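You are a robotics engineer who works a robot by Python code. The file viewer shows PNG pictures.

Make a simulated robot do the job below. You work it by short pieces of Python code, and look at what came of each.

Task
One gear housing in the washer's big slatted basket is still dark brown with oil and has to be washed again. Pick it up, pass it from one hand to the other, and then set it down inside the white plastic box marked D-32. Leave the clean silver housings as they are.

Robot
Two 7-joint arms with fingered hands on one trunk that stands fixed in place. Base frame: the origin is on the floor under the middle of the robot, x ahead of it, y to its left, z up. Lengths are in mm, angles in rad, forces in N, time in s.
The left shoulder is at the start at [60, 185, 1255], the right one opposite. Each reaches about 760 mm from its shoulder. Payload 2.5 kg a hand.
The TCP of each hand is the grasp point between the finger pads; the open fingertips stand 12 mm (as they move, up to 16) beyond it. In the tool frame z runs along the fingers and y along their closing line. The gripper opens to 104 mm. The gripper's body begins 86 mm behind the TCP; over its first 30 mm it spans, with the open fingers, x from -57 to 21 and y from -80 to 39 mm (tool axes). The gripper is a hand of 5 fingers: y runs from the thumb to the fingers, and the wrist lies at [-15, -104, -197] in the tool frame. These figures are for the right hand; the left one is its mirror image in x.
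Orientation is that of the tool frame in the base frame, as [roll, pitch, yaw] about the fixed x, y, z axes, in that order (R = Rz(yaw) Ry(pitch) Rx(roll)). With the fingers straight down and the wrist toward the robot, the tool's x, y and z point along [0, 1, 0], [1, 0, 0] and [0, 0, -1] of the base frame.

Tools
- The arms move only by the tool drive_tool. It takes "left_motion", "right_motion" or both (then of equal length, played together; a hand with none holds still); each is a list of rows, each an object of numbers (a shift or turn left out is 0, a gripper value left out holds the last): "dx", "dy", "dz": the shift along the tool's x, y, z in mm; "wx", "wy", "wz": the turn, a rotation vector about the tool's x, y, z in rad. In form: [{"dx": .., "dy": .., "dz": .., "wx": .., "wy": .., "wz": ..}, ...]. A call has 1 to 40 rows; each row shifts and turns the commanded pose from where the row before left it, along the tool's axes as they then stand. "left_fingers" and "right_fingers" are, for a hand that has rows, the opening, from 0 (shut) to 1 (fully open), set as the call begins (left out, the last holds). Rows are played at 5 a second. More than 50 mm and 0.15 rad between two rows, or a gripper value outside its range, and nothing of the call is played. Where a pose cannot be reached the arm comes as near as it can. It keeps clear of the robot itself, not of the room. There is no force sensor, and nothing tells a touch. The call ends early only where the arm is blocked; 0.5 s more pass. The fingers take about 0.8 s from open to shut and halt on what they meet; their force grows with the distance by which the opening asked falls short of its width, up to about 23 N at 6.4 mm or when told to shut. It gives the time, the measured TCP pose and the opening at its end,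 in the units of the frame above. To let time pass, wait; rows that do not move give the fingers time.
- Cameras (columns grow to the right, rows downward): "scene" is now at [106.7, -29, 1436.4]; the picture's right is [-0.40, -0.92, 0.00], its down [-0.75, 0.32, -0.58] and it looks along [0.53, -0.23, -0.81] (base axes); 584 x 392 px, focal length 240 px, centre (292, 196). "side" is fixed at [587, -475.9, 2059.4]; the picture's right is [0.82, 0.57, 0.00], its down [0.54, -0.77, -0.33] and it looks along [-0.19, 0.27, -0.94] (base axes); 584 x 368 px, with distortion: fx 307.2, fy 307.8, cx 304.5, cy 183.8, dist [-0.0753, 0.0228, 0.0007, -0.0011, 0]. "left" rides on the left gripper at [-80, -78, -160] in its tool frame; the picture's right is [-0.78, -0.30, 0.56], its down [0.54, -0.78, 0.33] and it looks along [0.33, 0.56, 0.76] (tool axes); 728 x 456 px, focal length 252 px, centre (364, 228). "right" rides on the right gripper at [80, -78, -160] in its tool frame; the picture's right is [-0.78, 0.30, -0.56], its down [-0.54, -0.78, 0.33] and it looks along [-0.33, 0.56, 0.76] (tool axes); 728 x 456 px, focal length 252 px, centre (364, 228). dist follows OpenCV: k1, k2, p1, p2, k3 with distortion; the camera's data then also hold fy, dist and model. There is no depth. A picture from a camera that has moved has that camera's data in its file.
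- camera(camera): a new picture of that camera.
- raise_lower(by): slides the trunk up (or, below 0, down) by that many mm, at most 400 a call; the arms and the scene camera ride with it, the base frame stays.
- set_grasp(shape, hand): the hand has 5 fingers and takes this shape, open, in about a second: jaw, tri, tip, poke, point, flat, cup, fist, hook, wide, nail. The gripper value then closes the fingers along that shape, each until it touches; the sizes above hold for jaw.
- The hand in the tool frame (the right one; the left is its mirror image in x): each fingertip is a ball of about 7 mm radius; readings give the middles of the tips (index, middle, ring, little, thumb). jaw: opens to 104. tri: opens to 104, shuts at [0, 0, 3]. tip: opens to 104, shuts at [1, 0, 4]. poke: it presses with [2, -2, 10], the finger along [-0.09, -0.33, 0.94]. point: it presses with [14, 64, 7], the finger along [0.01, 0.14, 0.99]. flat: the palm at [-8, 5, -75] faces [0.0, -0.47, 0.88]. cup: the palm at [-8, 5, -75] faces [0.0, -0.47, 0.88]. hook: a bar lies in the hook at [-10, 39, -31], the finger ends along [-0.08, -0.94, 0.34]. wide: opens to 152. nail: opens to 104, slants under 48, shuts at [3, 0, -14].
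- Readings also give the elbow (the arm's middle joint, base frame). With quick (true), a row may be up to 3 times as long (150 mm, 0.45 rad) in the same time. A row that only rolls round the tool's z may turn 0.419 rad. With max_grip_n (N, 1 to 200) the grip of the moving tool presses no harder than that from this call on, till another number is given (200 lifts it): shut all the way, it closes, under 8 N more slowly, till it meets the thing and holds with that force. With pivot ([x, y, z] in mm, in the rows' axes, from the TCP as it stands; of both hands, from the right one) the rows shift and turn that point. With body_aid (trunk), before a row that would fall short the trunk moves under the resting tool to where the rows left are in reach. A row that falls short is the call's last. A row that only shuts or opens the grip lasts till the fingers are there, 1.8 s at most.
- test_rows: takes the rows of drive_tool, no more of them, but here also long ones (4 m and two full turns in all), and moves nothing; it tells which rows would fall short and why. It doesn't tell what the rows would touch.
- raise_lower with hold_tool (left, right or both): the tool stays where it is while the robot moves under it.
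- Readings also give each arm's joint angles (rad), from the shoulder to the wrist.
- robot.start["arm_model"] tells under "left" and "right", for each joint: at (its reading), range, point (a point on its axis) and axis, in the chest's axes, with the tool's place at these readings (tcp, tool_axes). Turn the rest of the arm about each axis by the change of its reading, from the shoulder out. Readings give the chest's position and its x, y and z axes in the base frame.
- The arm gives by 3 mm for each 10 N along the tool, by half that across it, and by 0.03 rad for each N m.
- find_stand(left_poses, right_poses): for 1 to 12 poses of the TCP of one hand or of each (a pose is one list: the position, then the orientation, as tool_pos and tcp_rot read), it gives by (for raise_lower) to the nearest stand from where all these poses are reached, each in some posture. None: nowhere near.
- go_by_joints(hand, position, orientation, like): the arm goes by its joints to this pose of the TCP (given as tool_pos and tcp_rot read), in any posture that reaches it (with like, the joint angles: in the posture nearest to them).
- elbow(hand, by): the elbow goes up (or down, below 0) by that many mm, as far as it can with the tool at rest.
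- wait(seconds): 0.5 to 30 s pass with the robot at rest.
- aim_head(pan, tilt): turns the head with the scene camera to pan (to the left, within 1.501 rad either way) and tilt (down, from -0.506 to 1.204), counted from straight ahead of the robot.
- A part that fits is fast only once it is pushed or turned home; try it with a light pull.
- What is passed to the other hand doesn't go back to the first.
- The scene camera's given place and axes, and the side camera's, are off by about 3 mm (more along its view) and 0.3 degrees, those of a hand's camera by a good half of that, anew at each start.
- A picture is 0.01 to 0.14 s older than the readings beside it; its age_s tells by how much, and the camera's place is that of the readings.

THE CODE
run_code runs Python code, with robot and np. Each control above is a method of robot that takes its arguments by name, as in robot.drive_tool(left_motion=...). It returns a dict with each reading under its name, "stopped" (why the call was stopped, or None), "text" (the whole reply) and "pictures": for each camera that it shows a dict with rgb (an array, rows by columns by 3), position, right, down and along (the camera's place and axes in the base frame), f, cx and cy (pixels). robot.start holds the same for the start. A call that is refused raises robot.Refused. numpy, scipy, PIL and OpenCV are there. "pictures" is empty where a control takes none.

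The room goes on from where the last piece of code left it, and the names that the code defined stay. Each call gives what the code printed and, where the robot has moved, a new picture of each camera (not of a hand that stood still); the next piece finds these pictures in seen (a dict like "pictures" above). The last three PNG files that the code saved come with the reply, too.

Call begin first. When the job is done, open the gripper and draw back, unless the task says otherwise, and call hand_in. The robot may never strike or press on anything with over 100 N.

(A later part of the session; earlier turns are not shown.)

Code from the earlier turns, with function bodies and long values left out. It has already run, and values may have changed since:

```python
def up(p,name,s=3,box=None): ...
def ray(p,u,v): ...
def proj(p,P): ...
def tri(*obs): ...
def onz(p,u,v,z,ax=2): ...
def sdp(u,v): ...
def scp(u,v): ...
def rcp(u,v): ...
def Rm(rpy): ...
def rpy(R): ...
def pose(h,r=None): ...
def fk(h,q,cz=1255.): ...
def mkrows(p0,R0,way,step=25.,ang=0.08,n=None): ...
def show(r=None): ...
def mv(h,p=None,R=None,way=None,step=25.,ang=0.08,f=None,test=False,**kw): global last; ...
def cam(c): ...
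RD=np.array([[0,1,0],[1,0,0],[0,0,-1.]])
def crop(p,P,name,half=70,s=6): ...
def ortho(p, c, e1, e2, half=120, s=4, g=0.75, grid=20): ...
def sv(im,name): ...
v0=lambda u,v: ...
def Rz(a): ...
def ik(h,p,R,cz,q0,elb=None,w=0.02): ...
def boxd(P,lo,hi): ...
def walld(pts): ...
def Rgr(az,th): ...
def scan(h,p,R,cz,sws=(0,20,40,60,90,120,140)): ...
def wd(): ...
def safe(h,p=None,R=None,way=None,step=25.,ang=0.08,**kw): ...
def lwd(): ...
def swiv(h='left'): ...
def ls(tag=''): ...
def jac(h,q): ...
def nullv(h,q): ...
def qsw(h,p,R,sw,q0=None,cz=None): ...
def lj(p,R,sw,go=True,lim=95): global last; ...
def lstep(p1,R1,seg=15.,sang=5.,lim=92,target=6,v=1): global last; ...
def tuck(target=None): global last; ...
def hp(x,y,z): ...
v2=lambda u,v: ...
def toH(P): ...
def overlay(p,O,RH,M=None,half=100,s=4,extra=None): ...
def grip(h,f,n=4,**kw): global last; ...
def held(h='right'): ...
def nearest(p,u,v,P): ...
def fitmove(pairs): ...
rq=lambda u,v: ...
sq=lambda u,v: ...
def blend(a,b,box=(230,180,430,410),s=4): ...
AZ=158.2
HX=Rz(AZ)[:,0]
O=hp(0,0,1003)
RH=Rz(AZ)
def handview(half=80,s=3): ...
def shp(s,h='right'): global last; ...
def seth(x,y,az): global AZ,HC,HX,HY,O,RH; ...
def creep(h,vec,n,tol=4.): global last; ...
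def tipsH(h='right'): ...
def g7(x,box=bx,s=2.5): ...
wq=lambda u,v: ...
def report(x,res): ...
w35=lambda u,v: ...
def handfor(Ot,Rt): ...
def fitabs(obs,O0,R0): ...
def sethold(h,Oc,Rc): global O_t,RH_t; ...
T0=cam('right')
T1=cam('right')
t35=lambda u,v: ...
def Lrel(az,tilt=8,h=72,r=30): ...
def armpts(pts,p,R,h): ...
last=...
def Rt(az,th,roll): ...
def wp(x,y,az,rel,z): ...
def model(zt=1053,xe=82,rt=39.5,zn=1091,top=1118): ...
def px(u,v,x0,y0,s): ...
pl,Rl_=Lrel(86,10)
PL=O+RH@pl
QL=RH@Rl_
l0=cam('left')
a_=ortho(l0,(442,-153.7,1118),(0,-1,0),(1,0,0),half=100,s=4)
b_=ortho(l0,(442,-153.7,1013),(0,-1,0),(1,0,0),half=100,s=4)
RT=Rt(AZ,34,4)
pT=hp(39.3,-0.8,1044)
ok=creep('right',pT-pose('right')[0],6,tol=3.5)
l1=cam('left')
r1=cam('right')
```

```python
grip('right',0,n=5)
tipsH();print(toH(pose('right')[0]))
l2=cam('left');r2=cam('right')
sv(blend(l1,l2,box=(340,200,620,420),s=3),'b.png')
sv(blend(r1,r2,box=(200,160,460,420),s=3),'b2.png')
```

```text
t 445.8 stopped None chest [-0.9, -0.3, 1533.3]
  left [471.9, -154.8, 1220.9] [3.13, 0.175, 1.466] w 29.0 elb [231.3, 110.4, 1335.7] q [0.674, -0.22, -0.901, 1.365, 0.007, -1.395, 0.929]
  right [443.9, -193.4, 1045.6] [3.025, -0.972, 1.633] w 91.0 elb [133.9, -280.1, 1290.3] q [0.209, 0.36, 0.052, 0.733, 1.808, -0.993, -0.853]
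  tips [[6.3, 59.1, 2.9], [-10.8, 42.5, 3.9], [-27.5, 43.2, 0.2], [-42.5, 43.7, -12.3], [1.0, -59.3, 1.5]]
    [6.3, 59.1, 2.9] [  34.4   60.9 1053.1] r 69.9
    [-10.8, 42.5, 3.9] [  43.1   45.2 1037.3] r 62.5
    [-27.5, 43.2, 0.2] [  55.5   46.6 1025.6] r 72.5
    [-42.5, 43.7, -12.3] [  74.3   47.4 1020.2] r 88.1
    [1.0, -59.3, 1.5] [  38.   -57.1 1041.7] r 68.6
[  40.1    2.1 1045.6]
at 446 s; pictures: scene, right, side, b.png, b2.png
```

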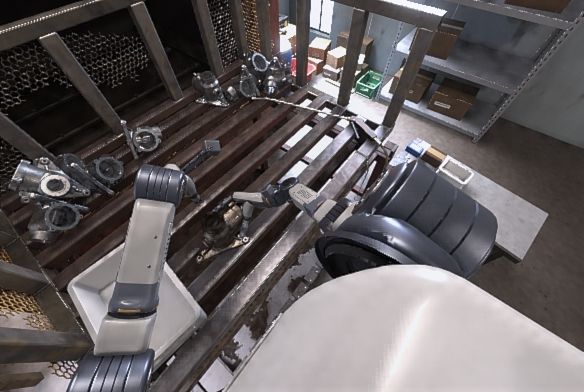

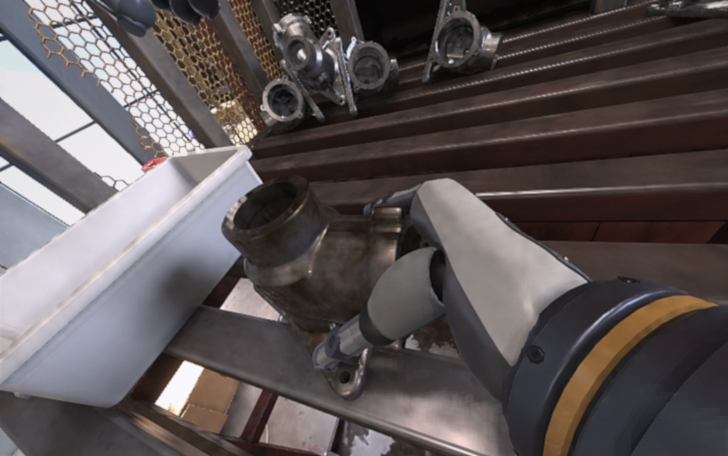

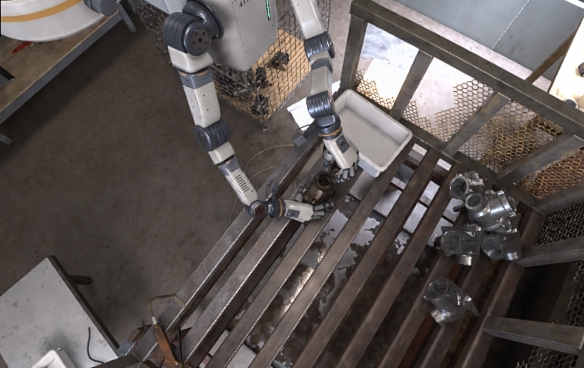

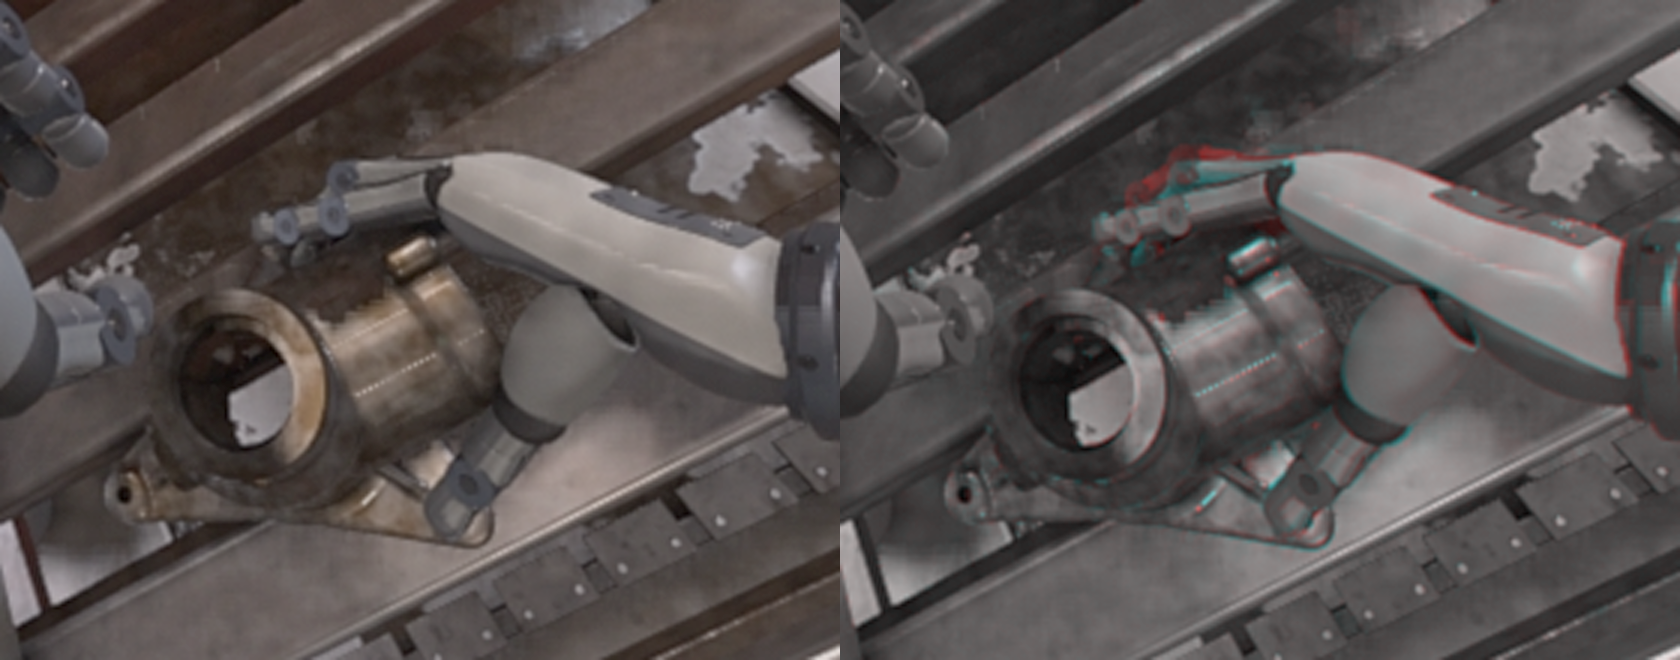

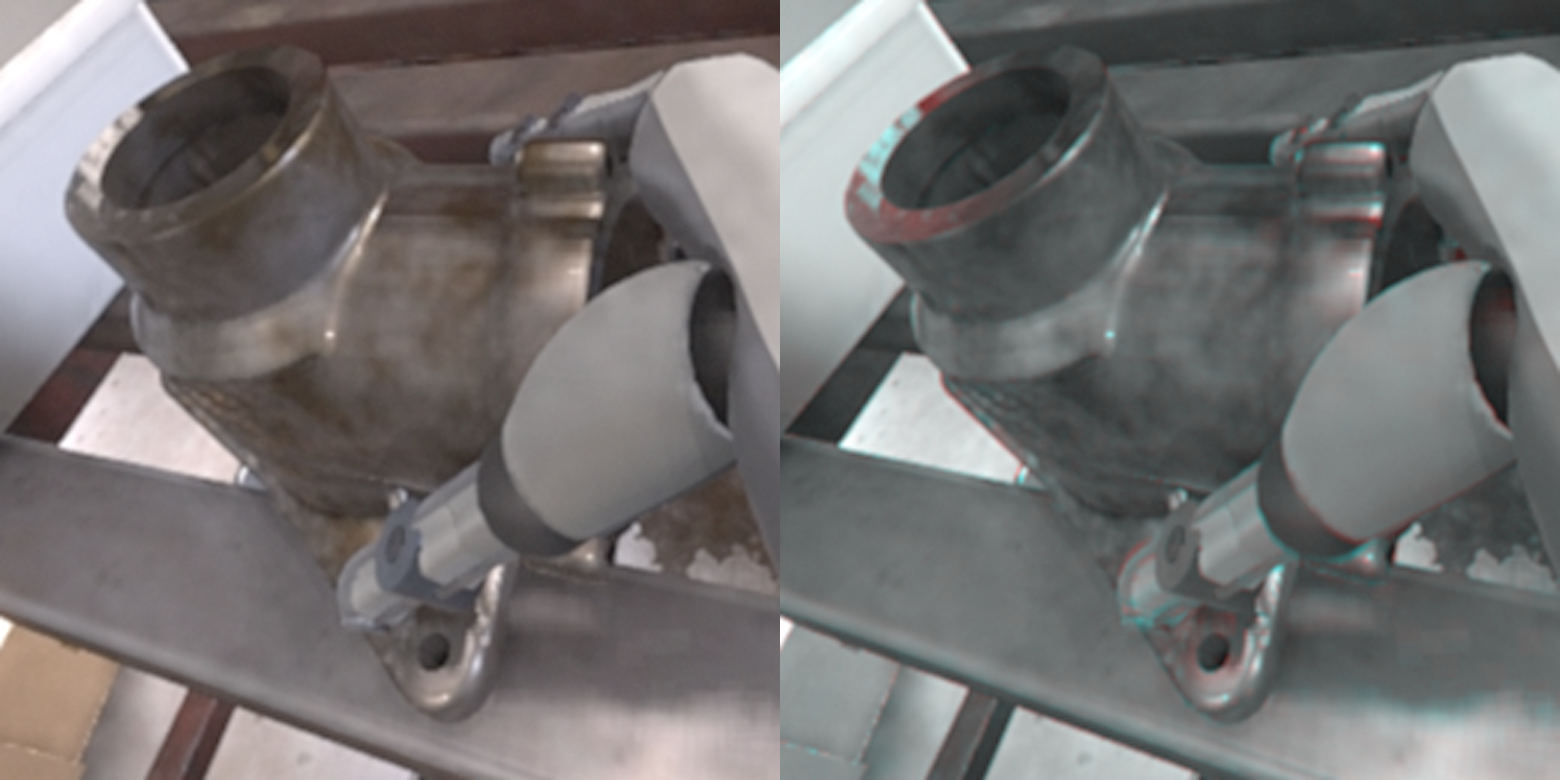

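```python
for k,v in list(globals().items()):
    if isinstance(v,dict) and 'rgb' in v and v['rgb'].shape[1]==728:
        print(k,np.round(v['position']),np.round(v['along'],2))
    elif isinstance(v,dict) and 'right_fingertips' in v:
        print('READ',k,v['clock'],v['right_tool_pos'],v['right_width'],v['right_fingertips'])
import glob,os
print(sorted(glob.glob('*.png'),key=os.path.getmtime))
```

```text
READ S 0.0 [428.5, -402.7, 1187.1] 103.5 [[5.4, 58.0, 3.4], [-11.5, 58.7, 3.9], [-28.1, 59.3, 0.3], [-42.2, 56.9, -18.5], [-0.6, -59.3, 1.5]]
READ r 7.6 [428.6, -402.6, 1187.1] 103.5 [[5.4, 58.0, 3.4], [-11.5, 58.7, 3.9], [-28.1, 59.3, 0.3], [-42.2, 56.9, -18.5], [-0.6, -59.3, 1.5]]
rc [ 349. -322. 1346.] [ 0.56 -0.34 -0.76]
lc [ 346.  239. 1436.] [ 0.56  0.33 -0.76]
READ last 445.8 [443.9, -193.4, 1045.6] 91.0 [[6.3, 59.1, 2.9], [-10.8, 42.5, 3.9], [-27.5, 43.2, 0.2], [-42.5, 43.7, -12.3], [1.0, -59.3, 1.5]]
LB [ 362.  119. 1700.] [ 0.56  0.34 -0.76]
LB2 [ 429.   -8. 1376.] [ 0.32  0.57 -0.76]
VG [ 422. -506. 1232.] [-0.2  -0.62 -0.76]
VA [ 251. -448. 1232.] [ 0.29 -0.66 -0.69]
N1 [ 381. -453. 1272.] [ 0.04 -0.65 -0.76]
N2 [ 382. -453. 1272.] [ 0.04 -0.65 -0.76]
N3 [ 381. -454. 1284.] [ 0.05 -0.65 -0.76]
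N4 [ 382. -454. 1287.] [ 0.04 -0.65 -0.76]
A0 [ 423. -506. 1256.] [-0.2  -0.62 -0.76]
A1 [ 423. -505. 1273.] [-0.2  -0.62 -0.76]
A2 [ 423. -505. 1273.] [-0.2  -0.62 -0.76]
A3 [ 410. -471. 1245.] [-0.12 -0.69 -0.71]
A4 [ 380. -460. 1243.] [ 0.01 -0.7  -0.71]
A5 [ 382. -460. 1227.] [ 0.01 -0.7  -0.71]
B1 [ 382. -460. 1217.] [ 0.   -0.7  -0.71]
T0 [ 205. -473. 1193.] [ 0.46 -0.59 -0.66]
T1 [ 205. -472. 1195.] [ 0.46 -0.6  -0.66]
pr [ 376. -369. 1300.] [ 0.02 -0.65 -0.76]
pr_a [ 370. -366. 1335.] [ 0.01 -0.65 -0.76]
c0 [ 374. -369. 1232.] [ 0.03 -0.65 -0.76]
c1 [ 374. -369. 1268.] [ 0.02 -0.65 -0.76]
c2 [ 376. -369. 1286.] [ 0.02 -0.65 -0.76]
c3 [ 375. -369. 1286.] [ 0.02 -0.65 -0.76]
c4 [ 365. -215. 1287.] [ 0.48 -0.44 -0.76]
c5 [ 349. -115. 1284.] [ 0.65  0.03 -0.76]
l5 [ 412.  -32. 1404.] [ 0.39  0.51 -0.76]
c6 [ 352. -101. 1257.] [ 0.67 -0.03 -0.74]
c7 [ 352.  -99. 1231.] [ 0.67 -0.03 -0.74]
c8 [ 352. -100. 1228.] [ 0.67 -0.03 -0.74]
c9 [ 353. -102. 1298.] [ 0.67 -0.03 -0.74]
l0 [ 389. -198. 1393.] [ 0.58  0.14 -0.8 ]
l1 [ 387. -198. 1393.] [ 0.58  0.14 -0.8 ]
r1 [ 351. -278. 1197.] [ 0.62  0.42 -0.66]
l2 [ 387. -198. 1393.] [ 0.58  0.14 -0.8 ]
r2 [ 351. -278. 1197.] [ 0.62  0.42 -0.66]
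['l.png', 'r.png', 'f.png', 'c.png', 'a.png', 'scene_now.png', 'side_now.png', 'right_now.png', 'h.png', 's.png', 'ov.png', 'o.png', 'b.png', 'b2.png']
at 446 s; pictures: none, as the robot has not moved
```

```python
sv(blend(r2,T0,box=(200,160,460,420),s=3),'b.png')
sv(blend(T0,T1,box=(200,160,460,420),s=3),'b2.png')
```

```text
at 446 s; pictures: b.png, b2.png
```

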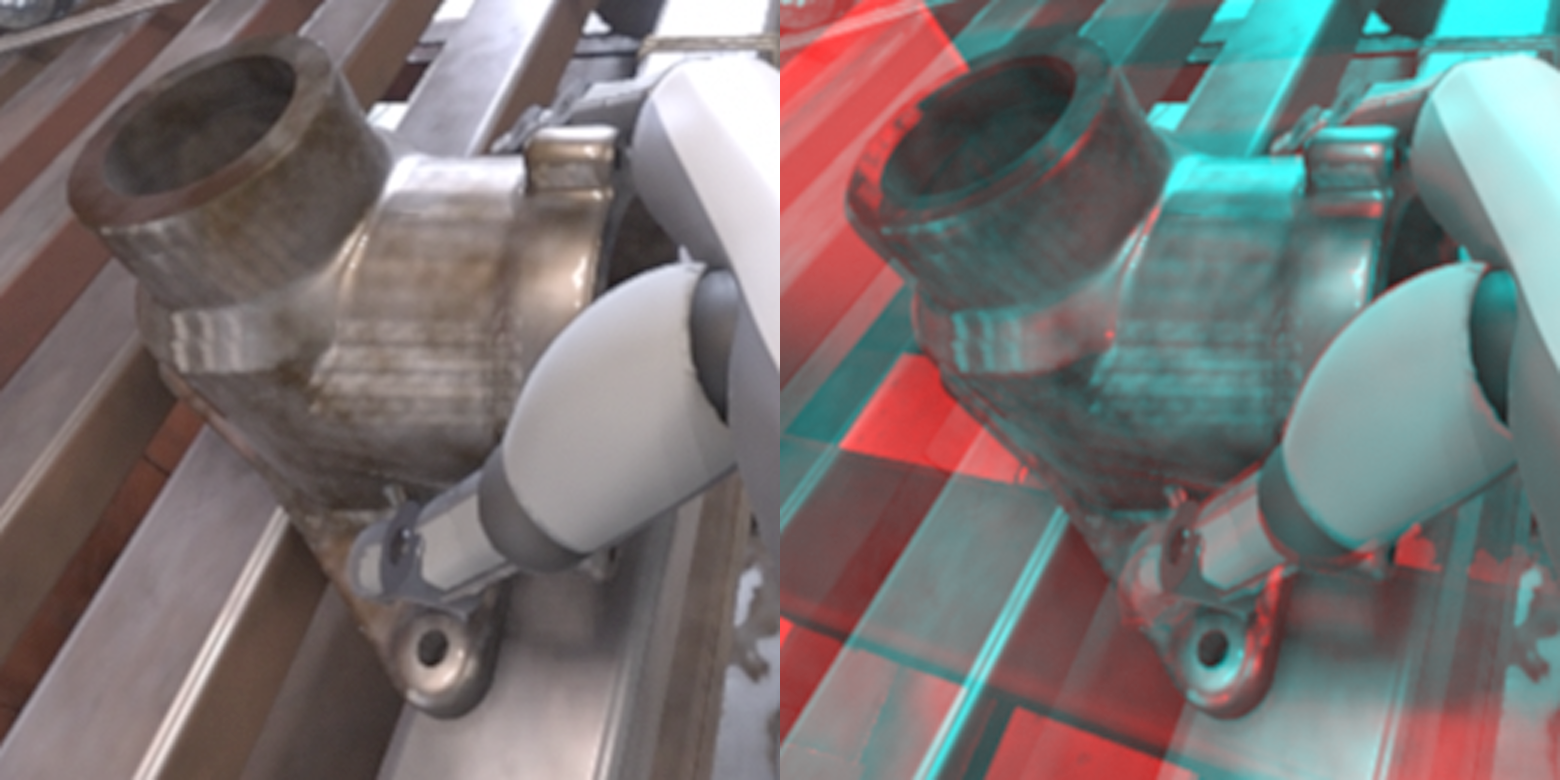

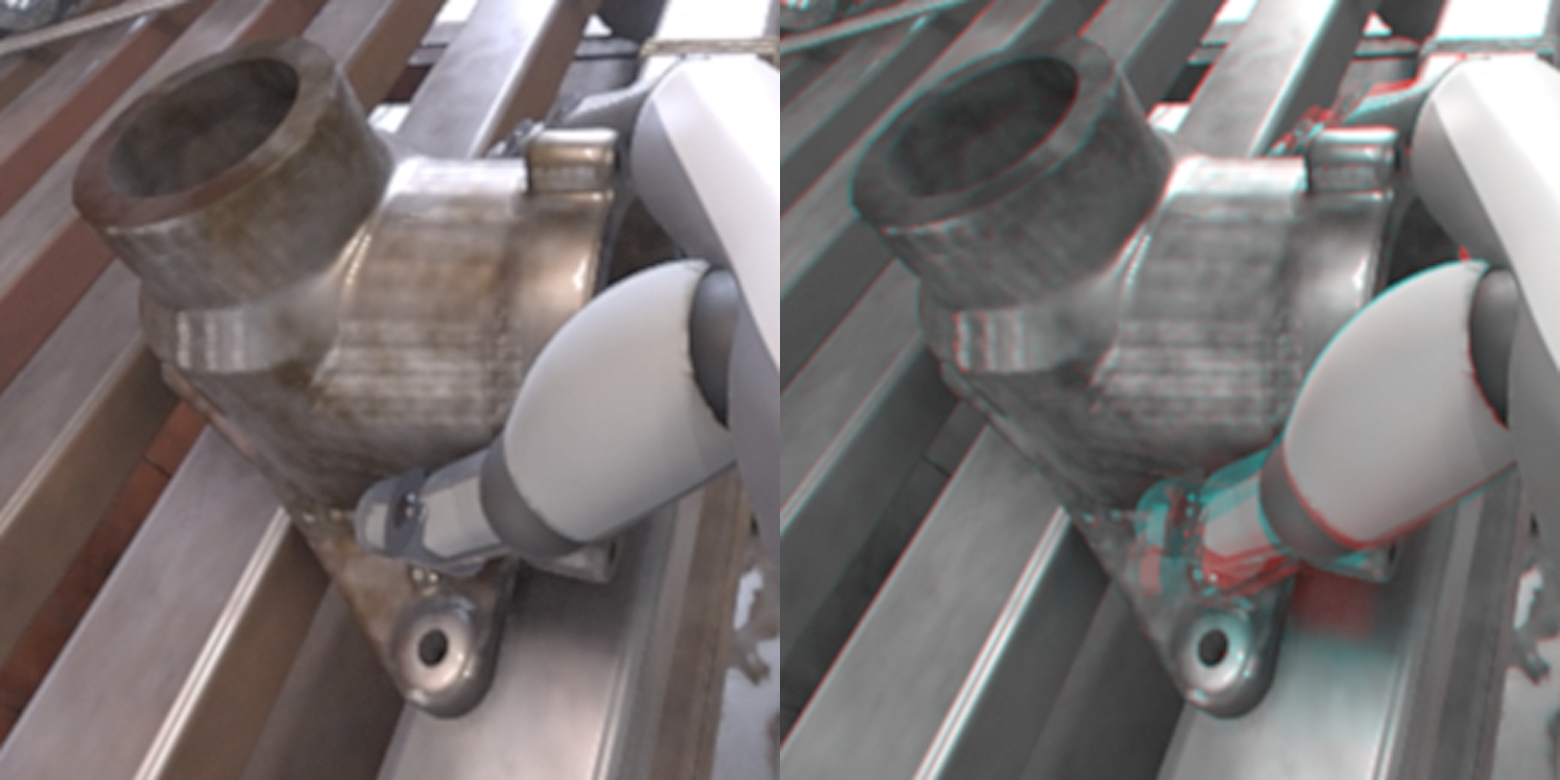

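```python
grip('right',1.0,n=2)
pT2=hp(41.5,-1.8,1044.5)
mv('right',pT2,RT,step=3,f=1.0)
tipsH();print(toH(pose('right')[0]))
grip('right',0,n=5)
tipsH();print(toH(pose('right')[0]))
l3=cam('left');r3=cam('right')
sv(blend(l2,l3,box=(340,200,620,420),s=3),'b.png')
sv(blend(T1,r3,box=(200,160,460,420),s=3),'b2.png')
```

```text
t 451.5 stopped None chest [1.0, -0.1, 1532.0]
  left [471.6, -155.9, 1222.3] [3.132, 0.175, 1.466] w 29.0 elb [231.3, 110.4, 1335.7] q [0.674, -0.22, -0.901, 1.365, 0.007, -1.395, 0.929]
  right [444.1, -192.8, 1045.6] [3.024, -0.974, 1.636] w 91.3 elb [133.2, -283.6, 1288.9] q [0.218, 0.358, 0.051, 0.721, 1.808, -0.997, -0.859]
  tips [[5.5, 49.4, 4.9], [-11.3, 59.6, 4.6], [-26.6, 60.7, 0.0], [-43.0, 56.8, -18.7], [0.6, -56.3, 1.4]]
t 452.5 stopped None chest [1.0, 0.2, 1532.0]
  left [471.6, -155.7, 1222.3] [3.132, 0.176, 1.466] w 29.0 elb [231.3, 110.4, 1335.7] q [0.674, -0.22, -0.901, 1.365, 0.007, -1.395, 0.929]
  right [440.0, -193.7, 1044.5] [3.014, -0.972, 1.647] w 91.3 elb [129.2, -279.6, 1289.2] q [0.206, 0.36, 0.059, 0.726, 1.813, -1.004, -0.871]
    [5.8, 50.1, 5.0] [  33.1   48.  1050.1] r 58.3
    [-11.3, 59.6, 4.6] [  43.    58.5 1036.9] r 72.6
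    [-26.6, 60.7, 0.0] [  55.4   60.3 1026.9] r 81.9
    [-43.0, 56.8, -18.7] [  80.    56.7 1023.5] r 98.1
    [1.1, -56.9, 2.2] [  38.   -58.5 1040.1] r 69.8
[  40.5   -1.8 1044.5]
t 454.0 stopped None chest [0.7, 0.2, 1532.0]
  left [471.4, -155.7, 1222.5] [3.132, 0.176, 1.466] w 29.0 elb [231.3, 110.4, 1335.7] q [0.674, -0.22, -0.901, 1.365, 0.007, -1.395, 0.929]
  right [439.6, -194.2, 1044.6] [3.014, -0.972, 1.643] w 88.7 elb [128.6, -282.6, 1289.9] q [0.201, 0.36, 0.059, 0.735, 1.813, -0.998, -0.866]
  tips [[7.3, 58.1, 2.5], [-11.3, 42.4, 4.5], [-26.5, 43.2, 0.0], [-43.0, 56.8, -18.7], [0.6, -56.6, 2.4]]
    [7.3, 58.1, 2.5] [  35.    55.5 1053.4] r 65.6
    [-11.3, 42.4, 4.5] [  43.7   40.9 1035.8] r 59.9
    [-26.5, 43.2, 0.0] [  56.    42.4 1025.8] r 70.2
    [-43.0, 56.8, -18.7] [  80.8   56.1 1023.6] r 98.4
    [0.6, -56.6, 2.4] [  38.5  -58.6 1039.7] r 70.1
[  41.    -2.2 1044.6]
at 454 s; pictures: scene, side, b.png, b2.png
```

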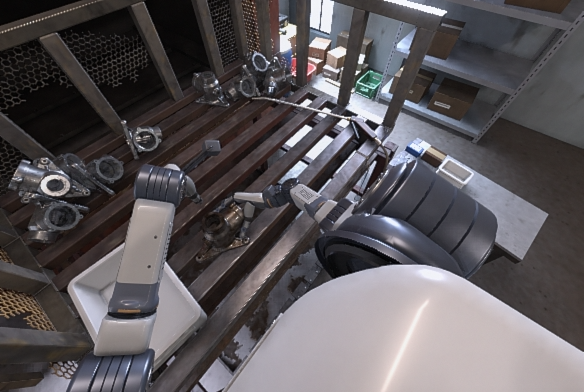

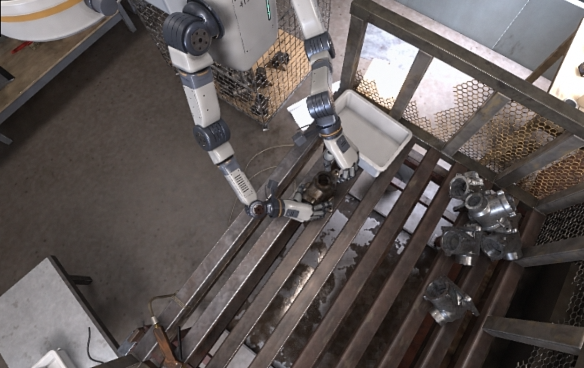

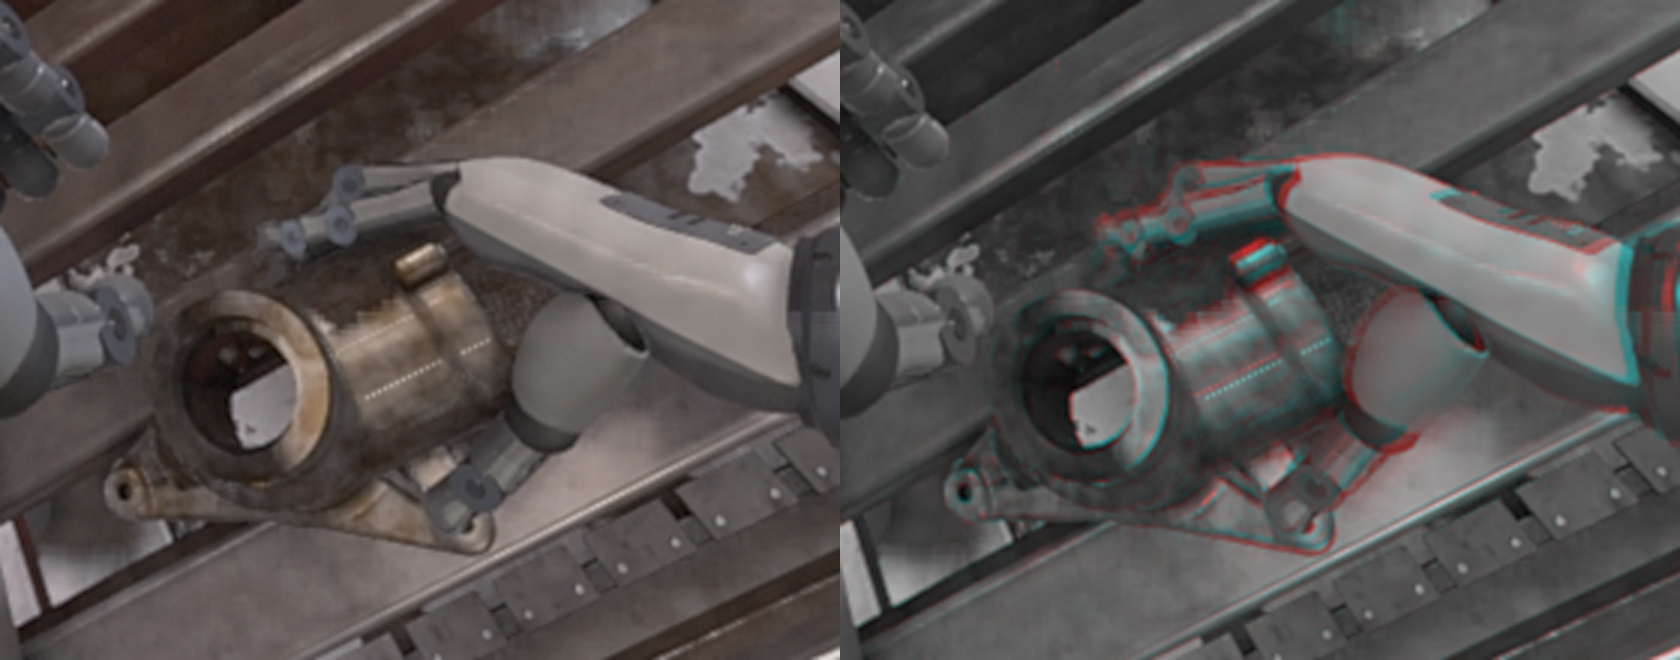

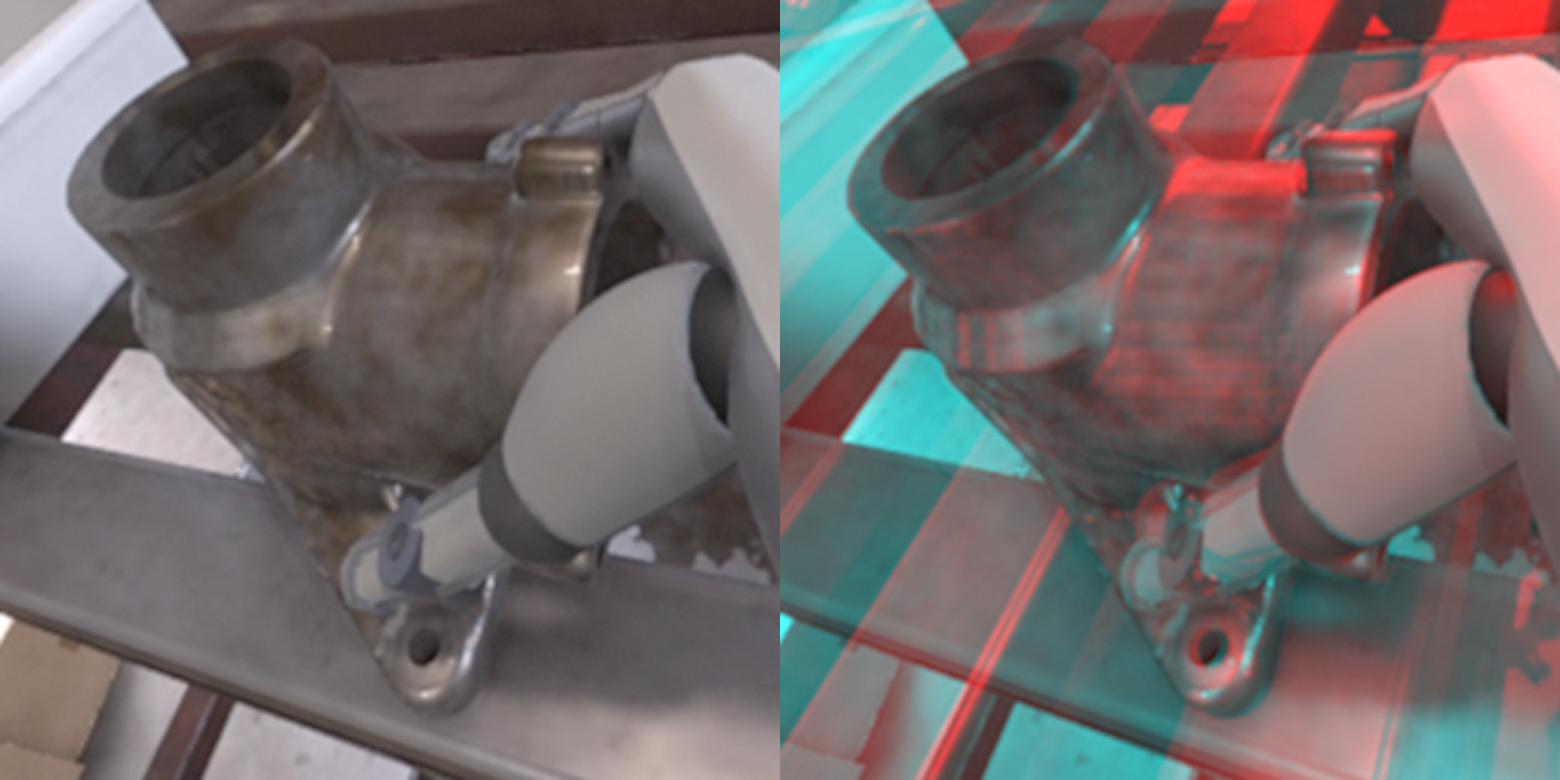

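```python
grip('right',1.0,n=2)
mv('right',pose('right')[0]+10*HX+[0,0,2],RT,step=4,f=1.0)
grip('right',1.0,n=3)
tipsH();print(toH(pose('right')[0]))
l4=cam('left');r4=cam('right')
a_=ortho(l4,(442,-153.7,1118),(0,-1,0),(1,0,0),half=100,s=4)
b_=ortho(l4,(442,-153.7,1013),(0,-1,0),(1,0,0),half=100,s=4)
sv(np.hstack([a_,b_]),'o.png')
up(l4,'l.png',6,(430,230,590,390))
```

```text
t 455.7 stopped None chest [-0.6, 0.9, 1532.3]
  left [471.4, -156.3, 1222.0] [3.13, 0.175, 1.466] w 29.0 elb [231.3, 110.4, 1335.7] q [0.674, -0.22, -0.901, 1.365, 0.007, -1.395, 0.929]
  right [439.8, -195.3, 1045.5] [3.01, -0.972, 1.648] w 104.0 elb [126.5, -281.8, 1290.0] q [0.199, 0.36, 0.059, 0.738, 1.813, -1.0, -0.867]
  tips [[5.4, 59.7, 2.5], [-12.0, 58.7, 3.7], [-26.6, 59.6, 1.3], [-42.7, 53.9, -16.9], [-0.8, -61.1, 1.3]]
t 456.9 stopped None chest [-0.1, 0.9, 1532.2]
  left [471.8, -156.3, 1221.8] [3.132, 0.175, 1.466] w 29.0 elb [231.3, 110.4, 1335.7] q [0.674, -0.22, -0.901, 1.367, 0.007, -1.395, 0.929]
  right [438.6, -204.2, 1046.3] [3.02, -0.972, 1.647] w 94.5 elb [133.7, -282.1, 1297.0] q [0.22, 0.377, 0.065, 0.696, 1.817, -1.03, -0.88]
t 457.6 stopped None chest [-0.1, 0.6, 1532.3]
  left [471.8, -156.5, 1221.8] [3.132, 0.175, 1.466] w 29.0 elb [231.3, 110.4, 1335.7] q [0.674, -0.22, -0.901, 1.367, 0.007, -1.395, 0.929]
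  right [437.5, -204.7, 1046.4] [3.021, -0.975, 1.644] w 101.3 elb [133.7, -282.1, 1297.0] q [0.22, 0.377, 0.066, 0.691, 1.819, -1.031, -0.881]
  tips [[5.9, 57.9, 3.3], [-12.0, 58.7, 3.7], [-26.6, 59.6, 1.3], [-42.4, 53.6, -19.1], [-0.8, -60.0, 0.8]]
    [5.9, 57.9, 3.3] [  45.3   53.6 1053.4] r 70.2
    [-12.0, 58.7, 3.7] [  55.    55.4 1038.4] r 78.1
    [-26.6, 59.6, 1.3] [  65.1   57.1 1027.7] r 86.6
    [-42.4, 53.6, -19.1] [  90.9   51.3 1025.6] r 104.4
    [-0.8, -60.0, 0.8] [  51.5  -63.8 1041.2] r 82.0
[  51.5   -4.  1046.4]
at 458 s; pictures: scene, right, side, o.png, l.png
```

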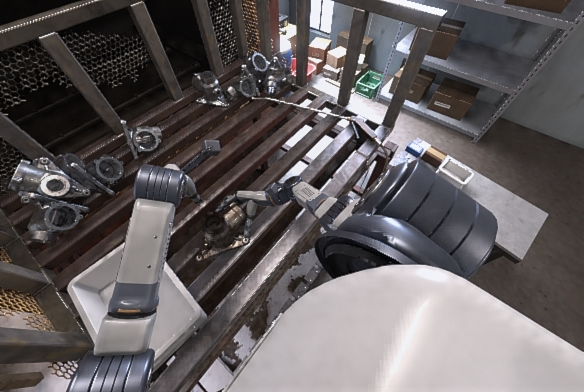

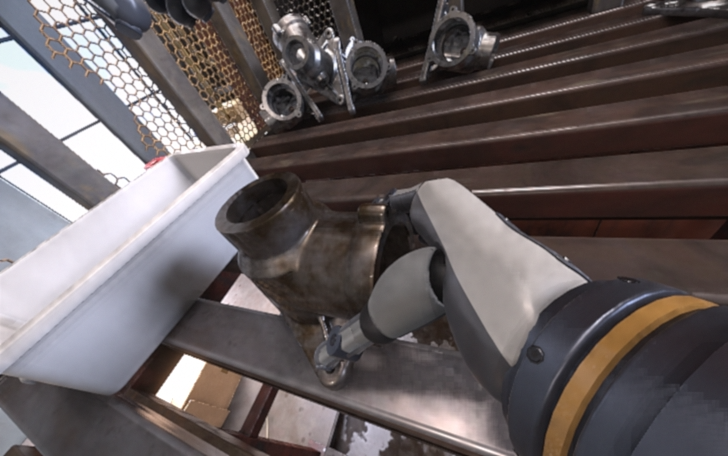

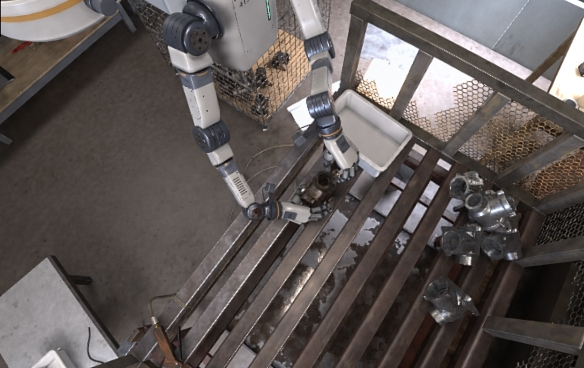

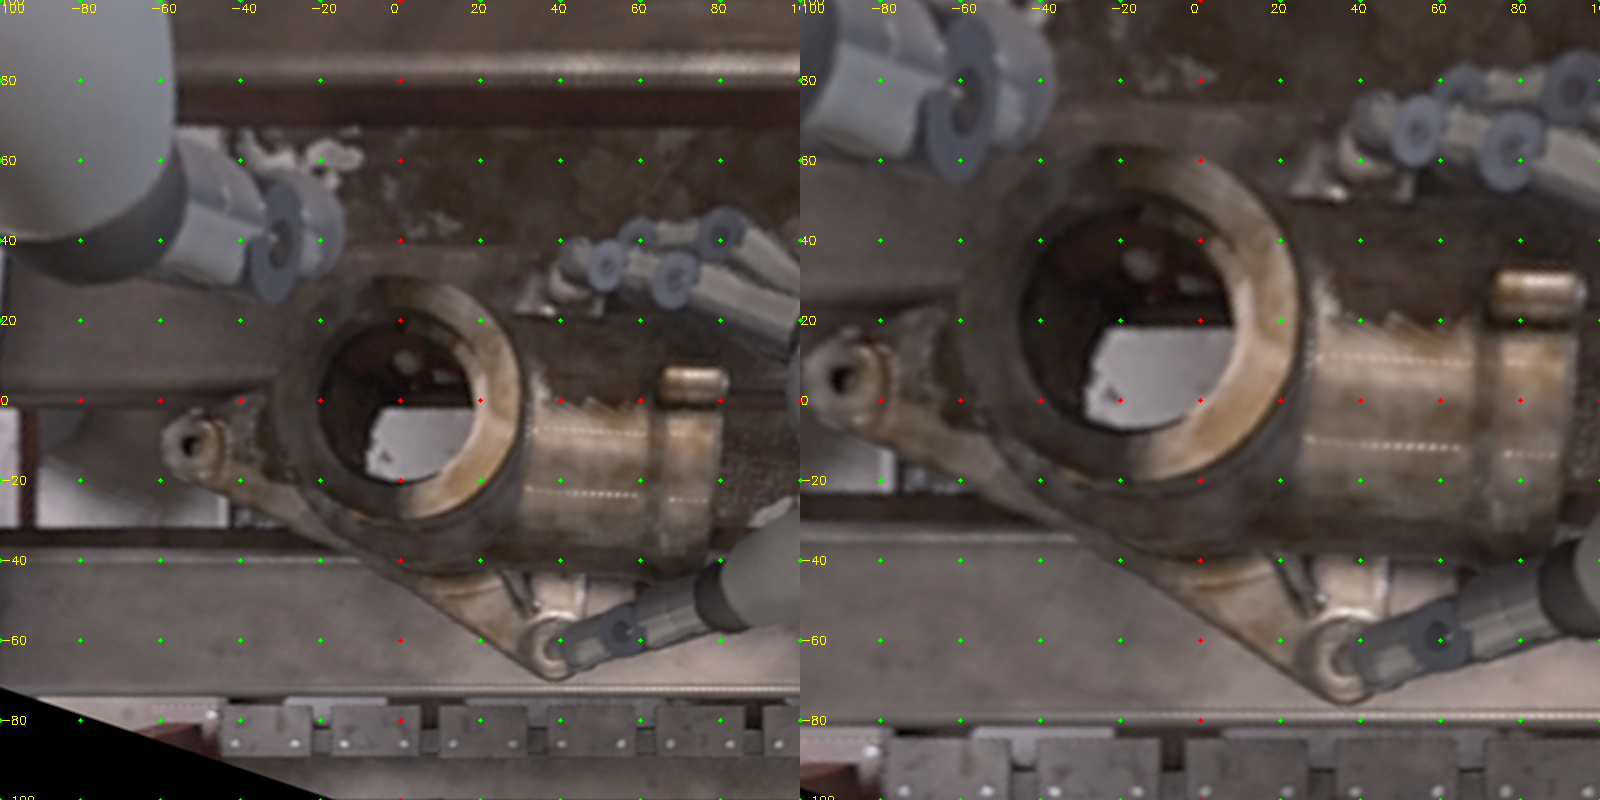

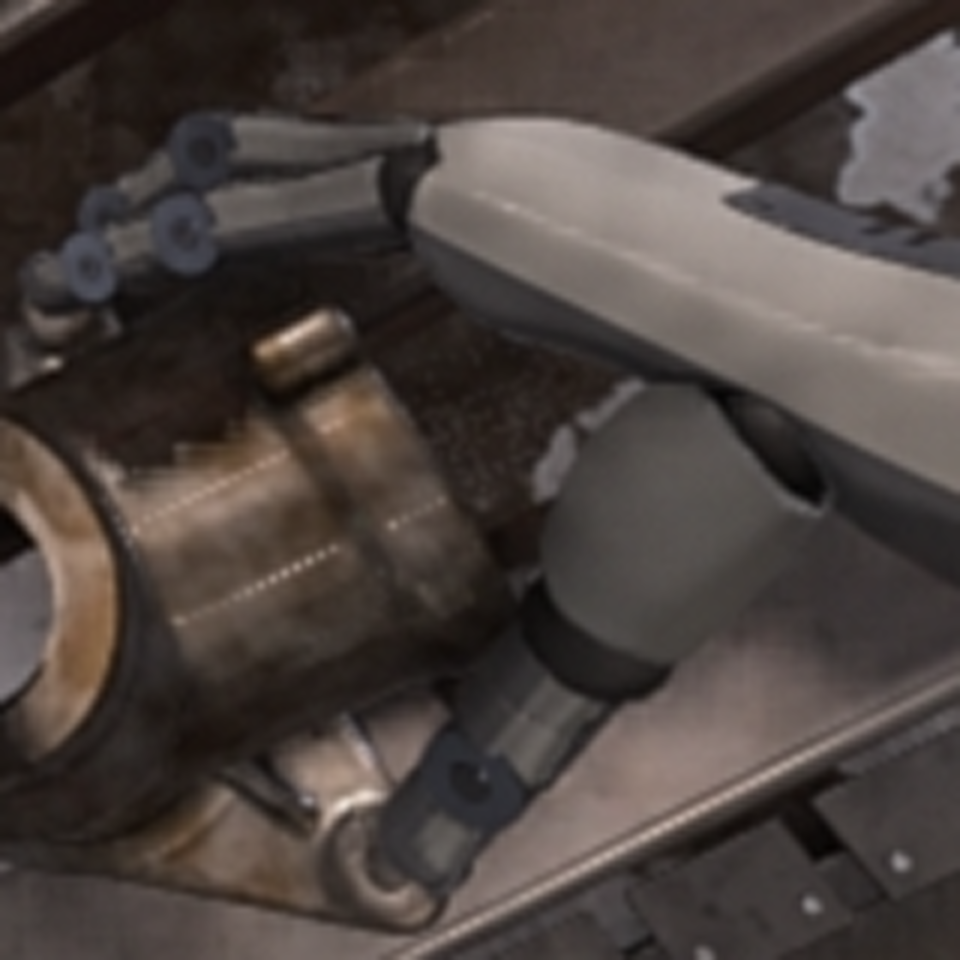

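```python
seth(441.7,-153.3,267.0)
RT=Rt(AZ,34,4)
mv('right',hp(43.5,-2.5,1044.3),RT,step=3)
tipsH();print(toH(pose('right')[0]))
grip('right',0,n=5)
tipsH();print(toH(pose('right')[0]))
l5=cam('left');r5=cam('right')
up(l5,'l.png',6,(430,230,590,390))
sv(blend(T1,r5,box=(200,160,460,420),s=3),'b2.png')
```

```text
t 458.7 stopped None chest [0.0, -0.8, 1531.5]
  left [471.8, -156.6, 1221.5] [3.132, 0.175, 1.466] w 29.0 elb [230.2, 113.0, 1335.6] q [0.674, -0.22, -0.899, 1.368, 0.009, -1.398, 0.927]
  right [440.0, -198.5, 1045.4] [3.016, -0.976, 1.622] w 93.3 elb [126.3, -284.1, 1287.6] q [0.178, 0.377, 0.03, 0.764, 1.861, -0.969, -0.857]
    [6.2, 51.9, 5.9] [  36.9   52.3 1050.9] r 64.0
    [-12.0, 58.7, 3.7] [  48.9   60.1 1037.5] r 77.5
    [-26.6, 59.6, 1.3] [  59.    61.7 1026.8] r 85.4
    [-42.3, 54.8, -18.1] [  83.9   57.1 1024.3] r 101.5
    [0.9, -58.7, 0.9] [  43.9  -57.9 1041.5] r 72.7
[4.5200e+01 7.0000e-01 1.0454e+03]
t 460.2 stopped None chest [-0.4, -0.8, 1531.6]
  left [471.5, -156.7, 1221.8] [3.13, 0.175, 1.466] w 29.0 elb [234.3, 109.9, 1340.1] q [0.675, -0.22, -0.899, 1.367, 0.009, -1.398, 0.927]
  right [437.9, -198.0, 1045.1] [3.014, -0.973, 1.624] w 89.2 elb [123.2, -284.2, 1288.9] q [0.173, 0.377, 0.03, 0.77, 1.859, -0.967, -0.855]
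  tips [[6.0, 59.3, 2.7], [-10.9, 43.0, 3.5], [-27.4, 45.4, 1.3], [-41.8, 45.2, -13.5], [1.1, -55.3, 3.2]]
    [6.0, 59.3, 2.7] [  39.2   57.4 1052.8] r 69.5
    [-10.9, 43.0, 3.5] [  48.    42.2 1037.2] r 63.9
    [-27.4, 45.4, 1.3] [  59.1   45.5 1025. ] r 74.6
    [-41.8, 45.2, -13.5] [  79.4   45.6 1021.3] r 91.6
    [1.1, -55.3, 3.2] [  41.6  -56.6 1040.3] r 70.2
[  44.8   -1.5 1045.1]
at 460 s; pictures: scene, right, side, l.png, b2.png
```

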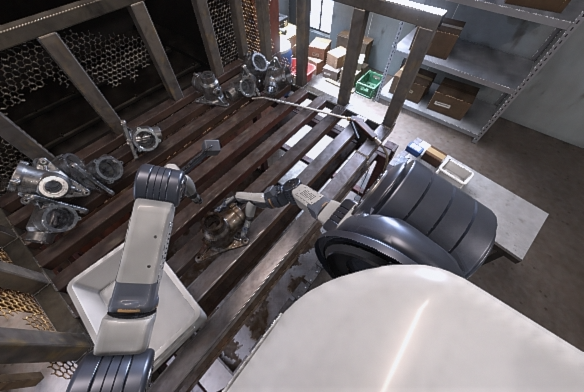

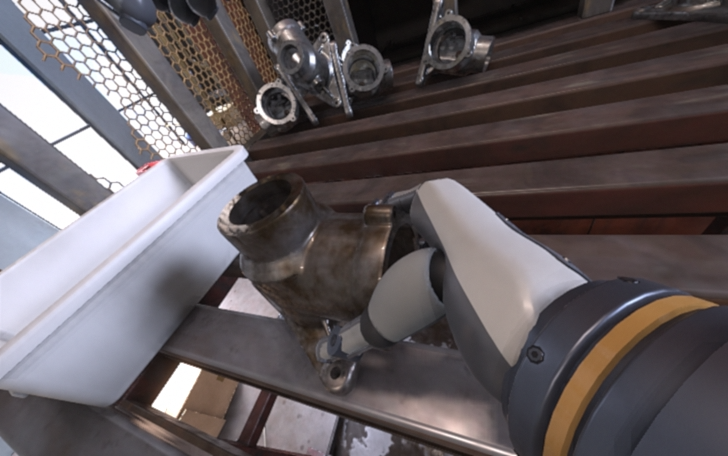

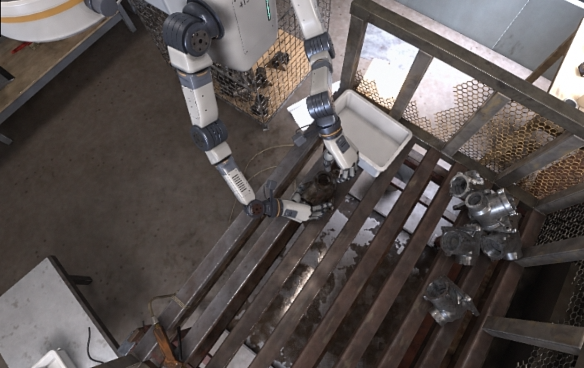

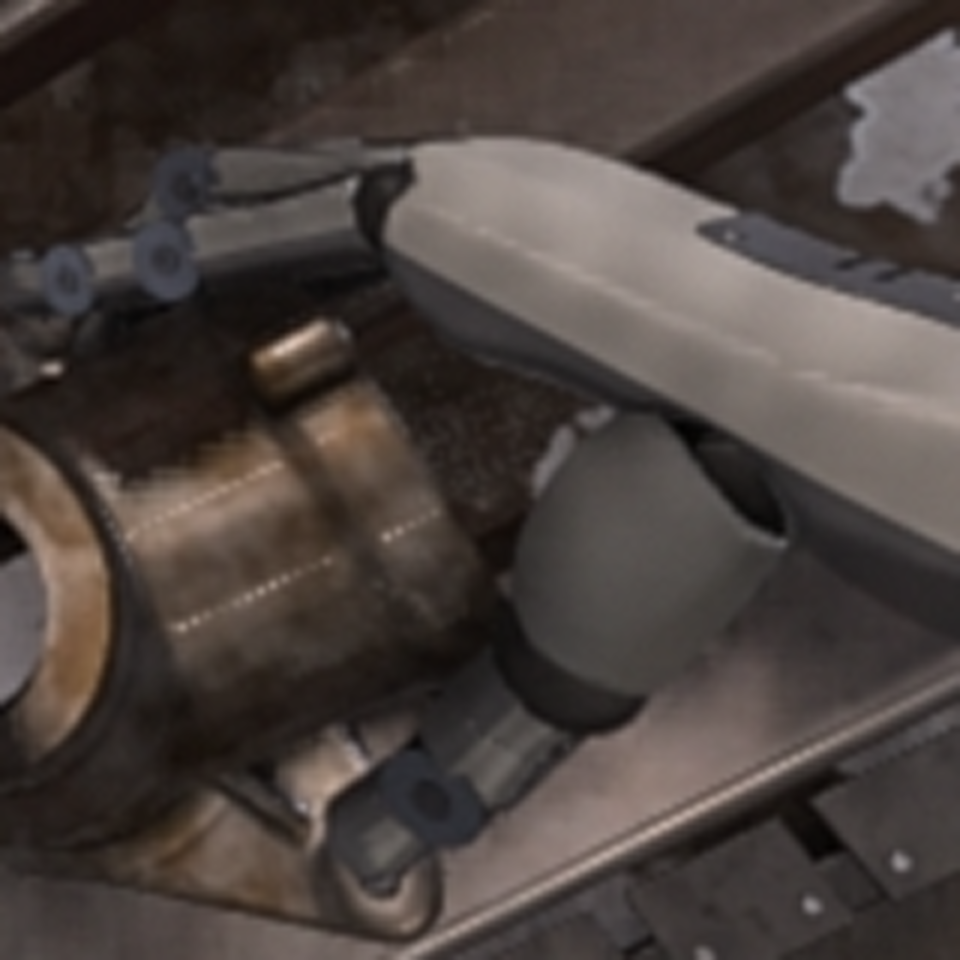

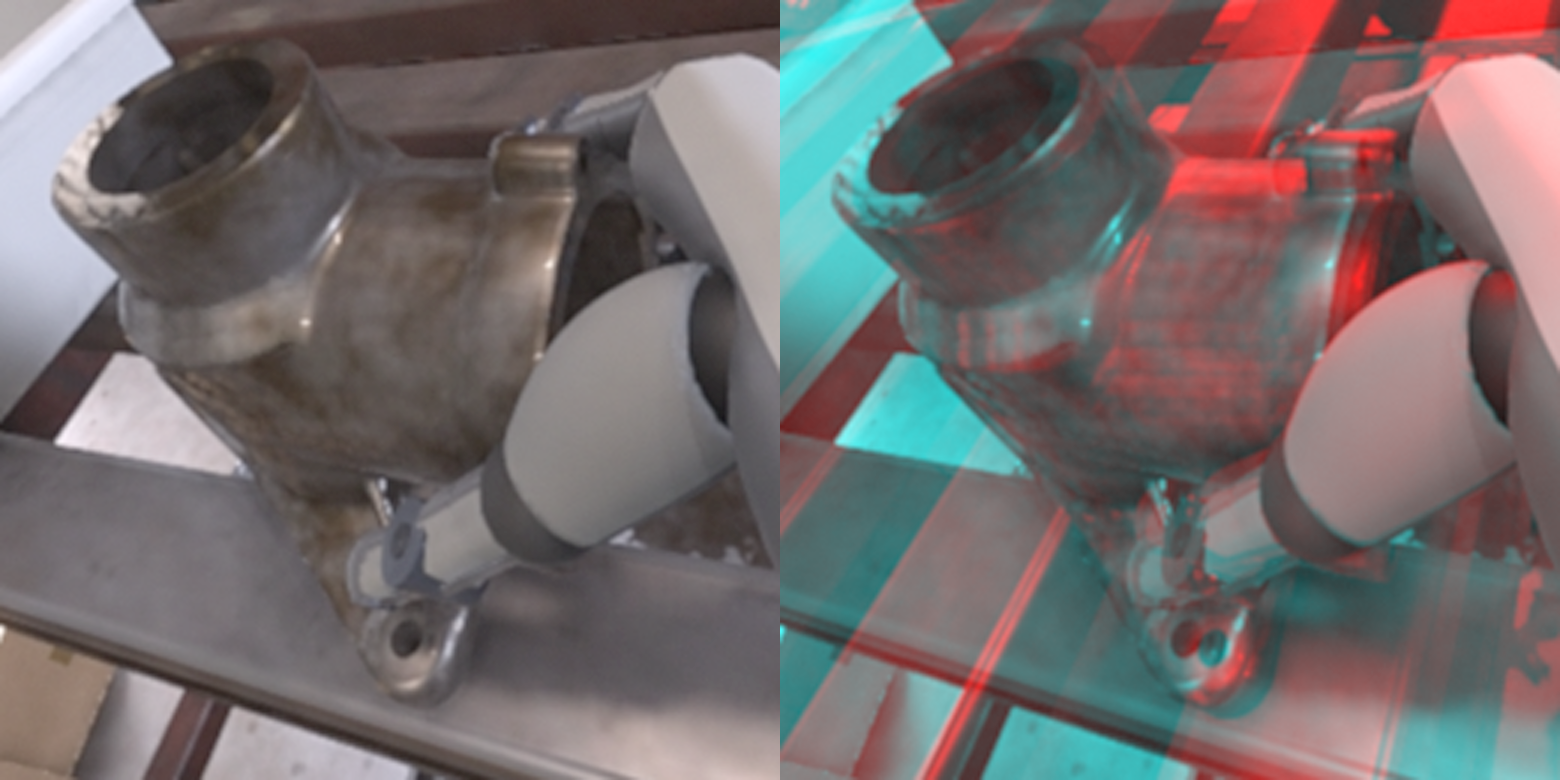

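```python
def tp(): print(last['clock'],toH(pose('right')[0]),last['right_width'],[t[1] for t in last['right_fingertips']])
last=robot.drive_tool(right_motion=[dict(dx=0)]*3,right_fingers=1.0);tp()
p0,R0=pose('right')
last=robot.drive_tool(right_motion=mkrows(p0,R0,[(hp(52,-1.5,1050),Rt(AZ,39,4))],step=4,ang=0.03));tp()
for i in range(3):
    last=robot.drive_tool(right_motion=[dict(dx=0)]);tp()
l6=cam('left')
a_=ortho(l6,(442,-153.7,1118),(0,-1,0),(1,0,0),half=100,s=4)
b_=ortho(l6,(442,-153.7,1013),(0,-1,0),(1,0,0),half=100,s=4)
sv(np.hstack([a_,b_]),'o.png')
sv(overlay(cam('right'),O,RH,half=110,s=4),'ov.png')
```

```text
461.9 [ 4.5500e+01 -8.0000e-01  1.0462e+03] 97.3 [59.3, 59.0, 60.2, 56.8, -57.9]
463.0 [  48.9   -2.2 1047.3] 98.0 [57.2, 59.0, 60.2, 56.8, -59.0]
463.4 [  48.8   -2.5 1046.9] 97.0 [58.2, 59.0, 60.2, 56.8, -59.0]
463.7 [  48.8   -2.4 1046.9] 97.0 [58.2, 59.0, 60.2, 56.8, -59.0]
464.0 [  48.7   -2.4 1046.9] 97.0 [58.2, 59.0, 60.2, 56.8, -59.0]
origin 210 143 s 4
at 466 s; pictures: scene, right, side, o.png, ov.png
```

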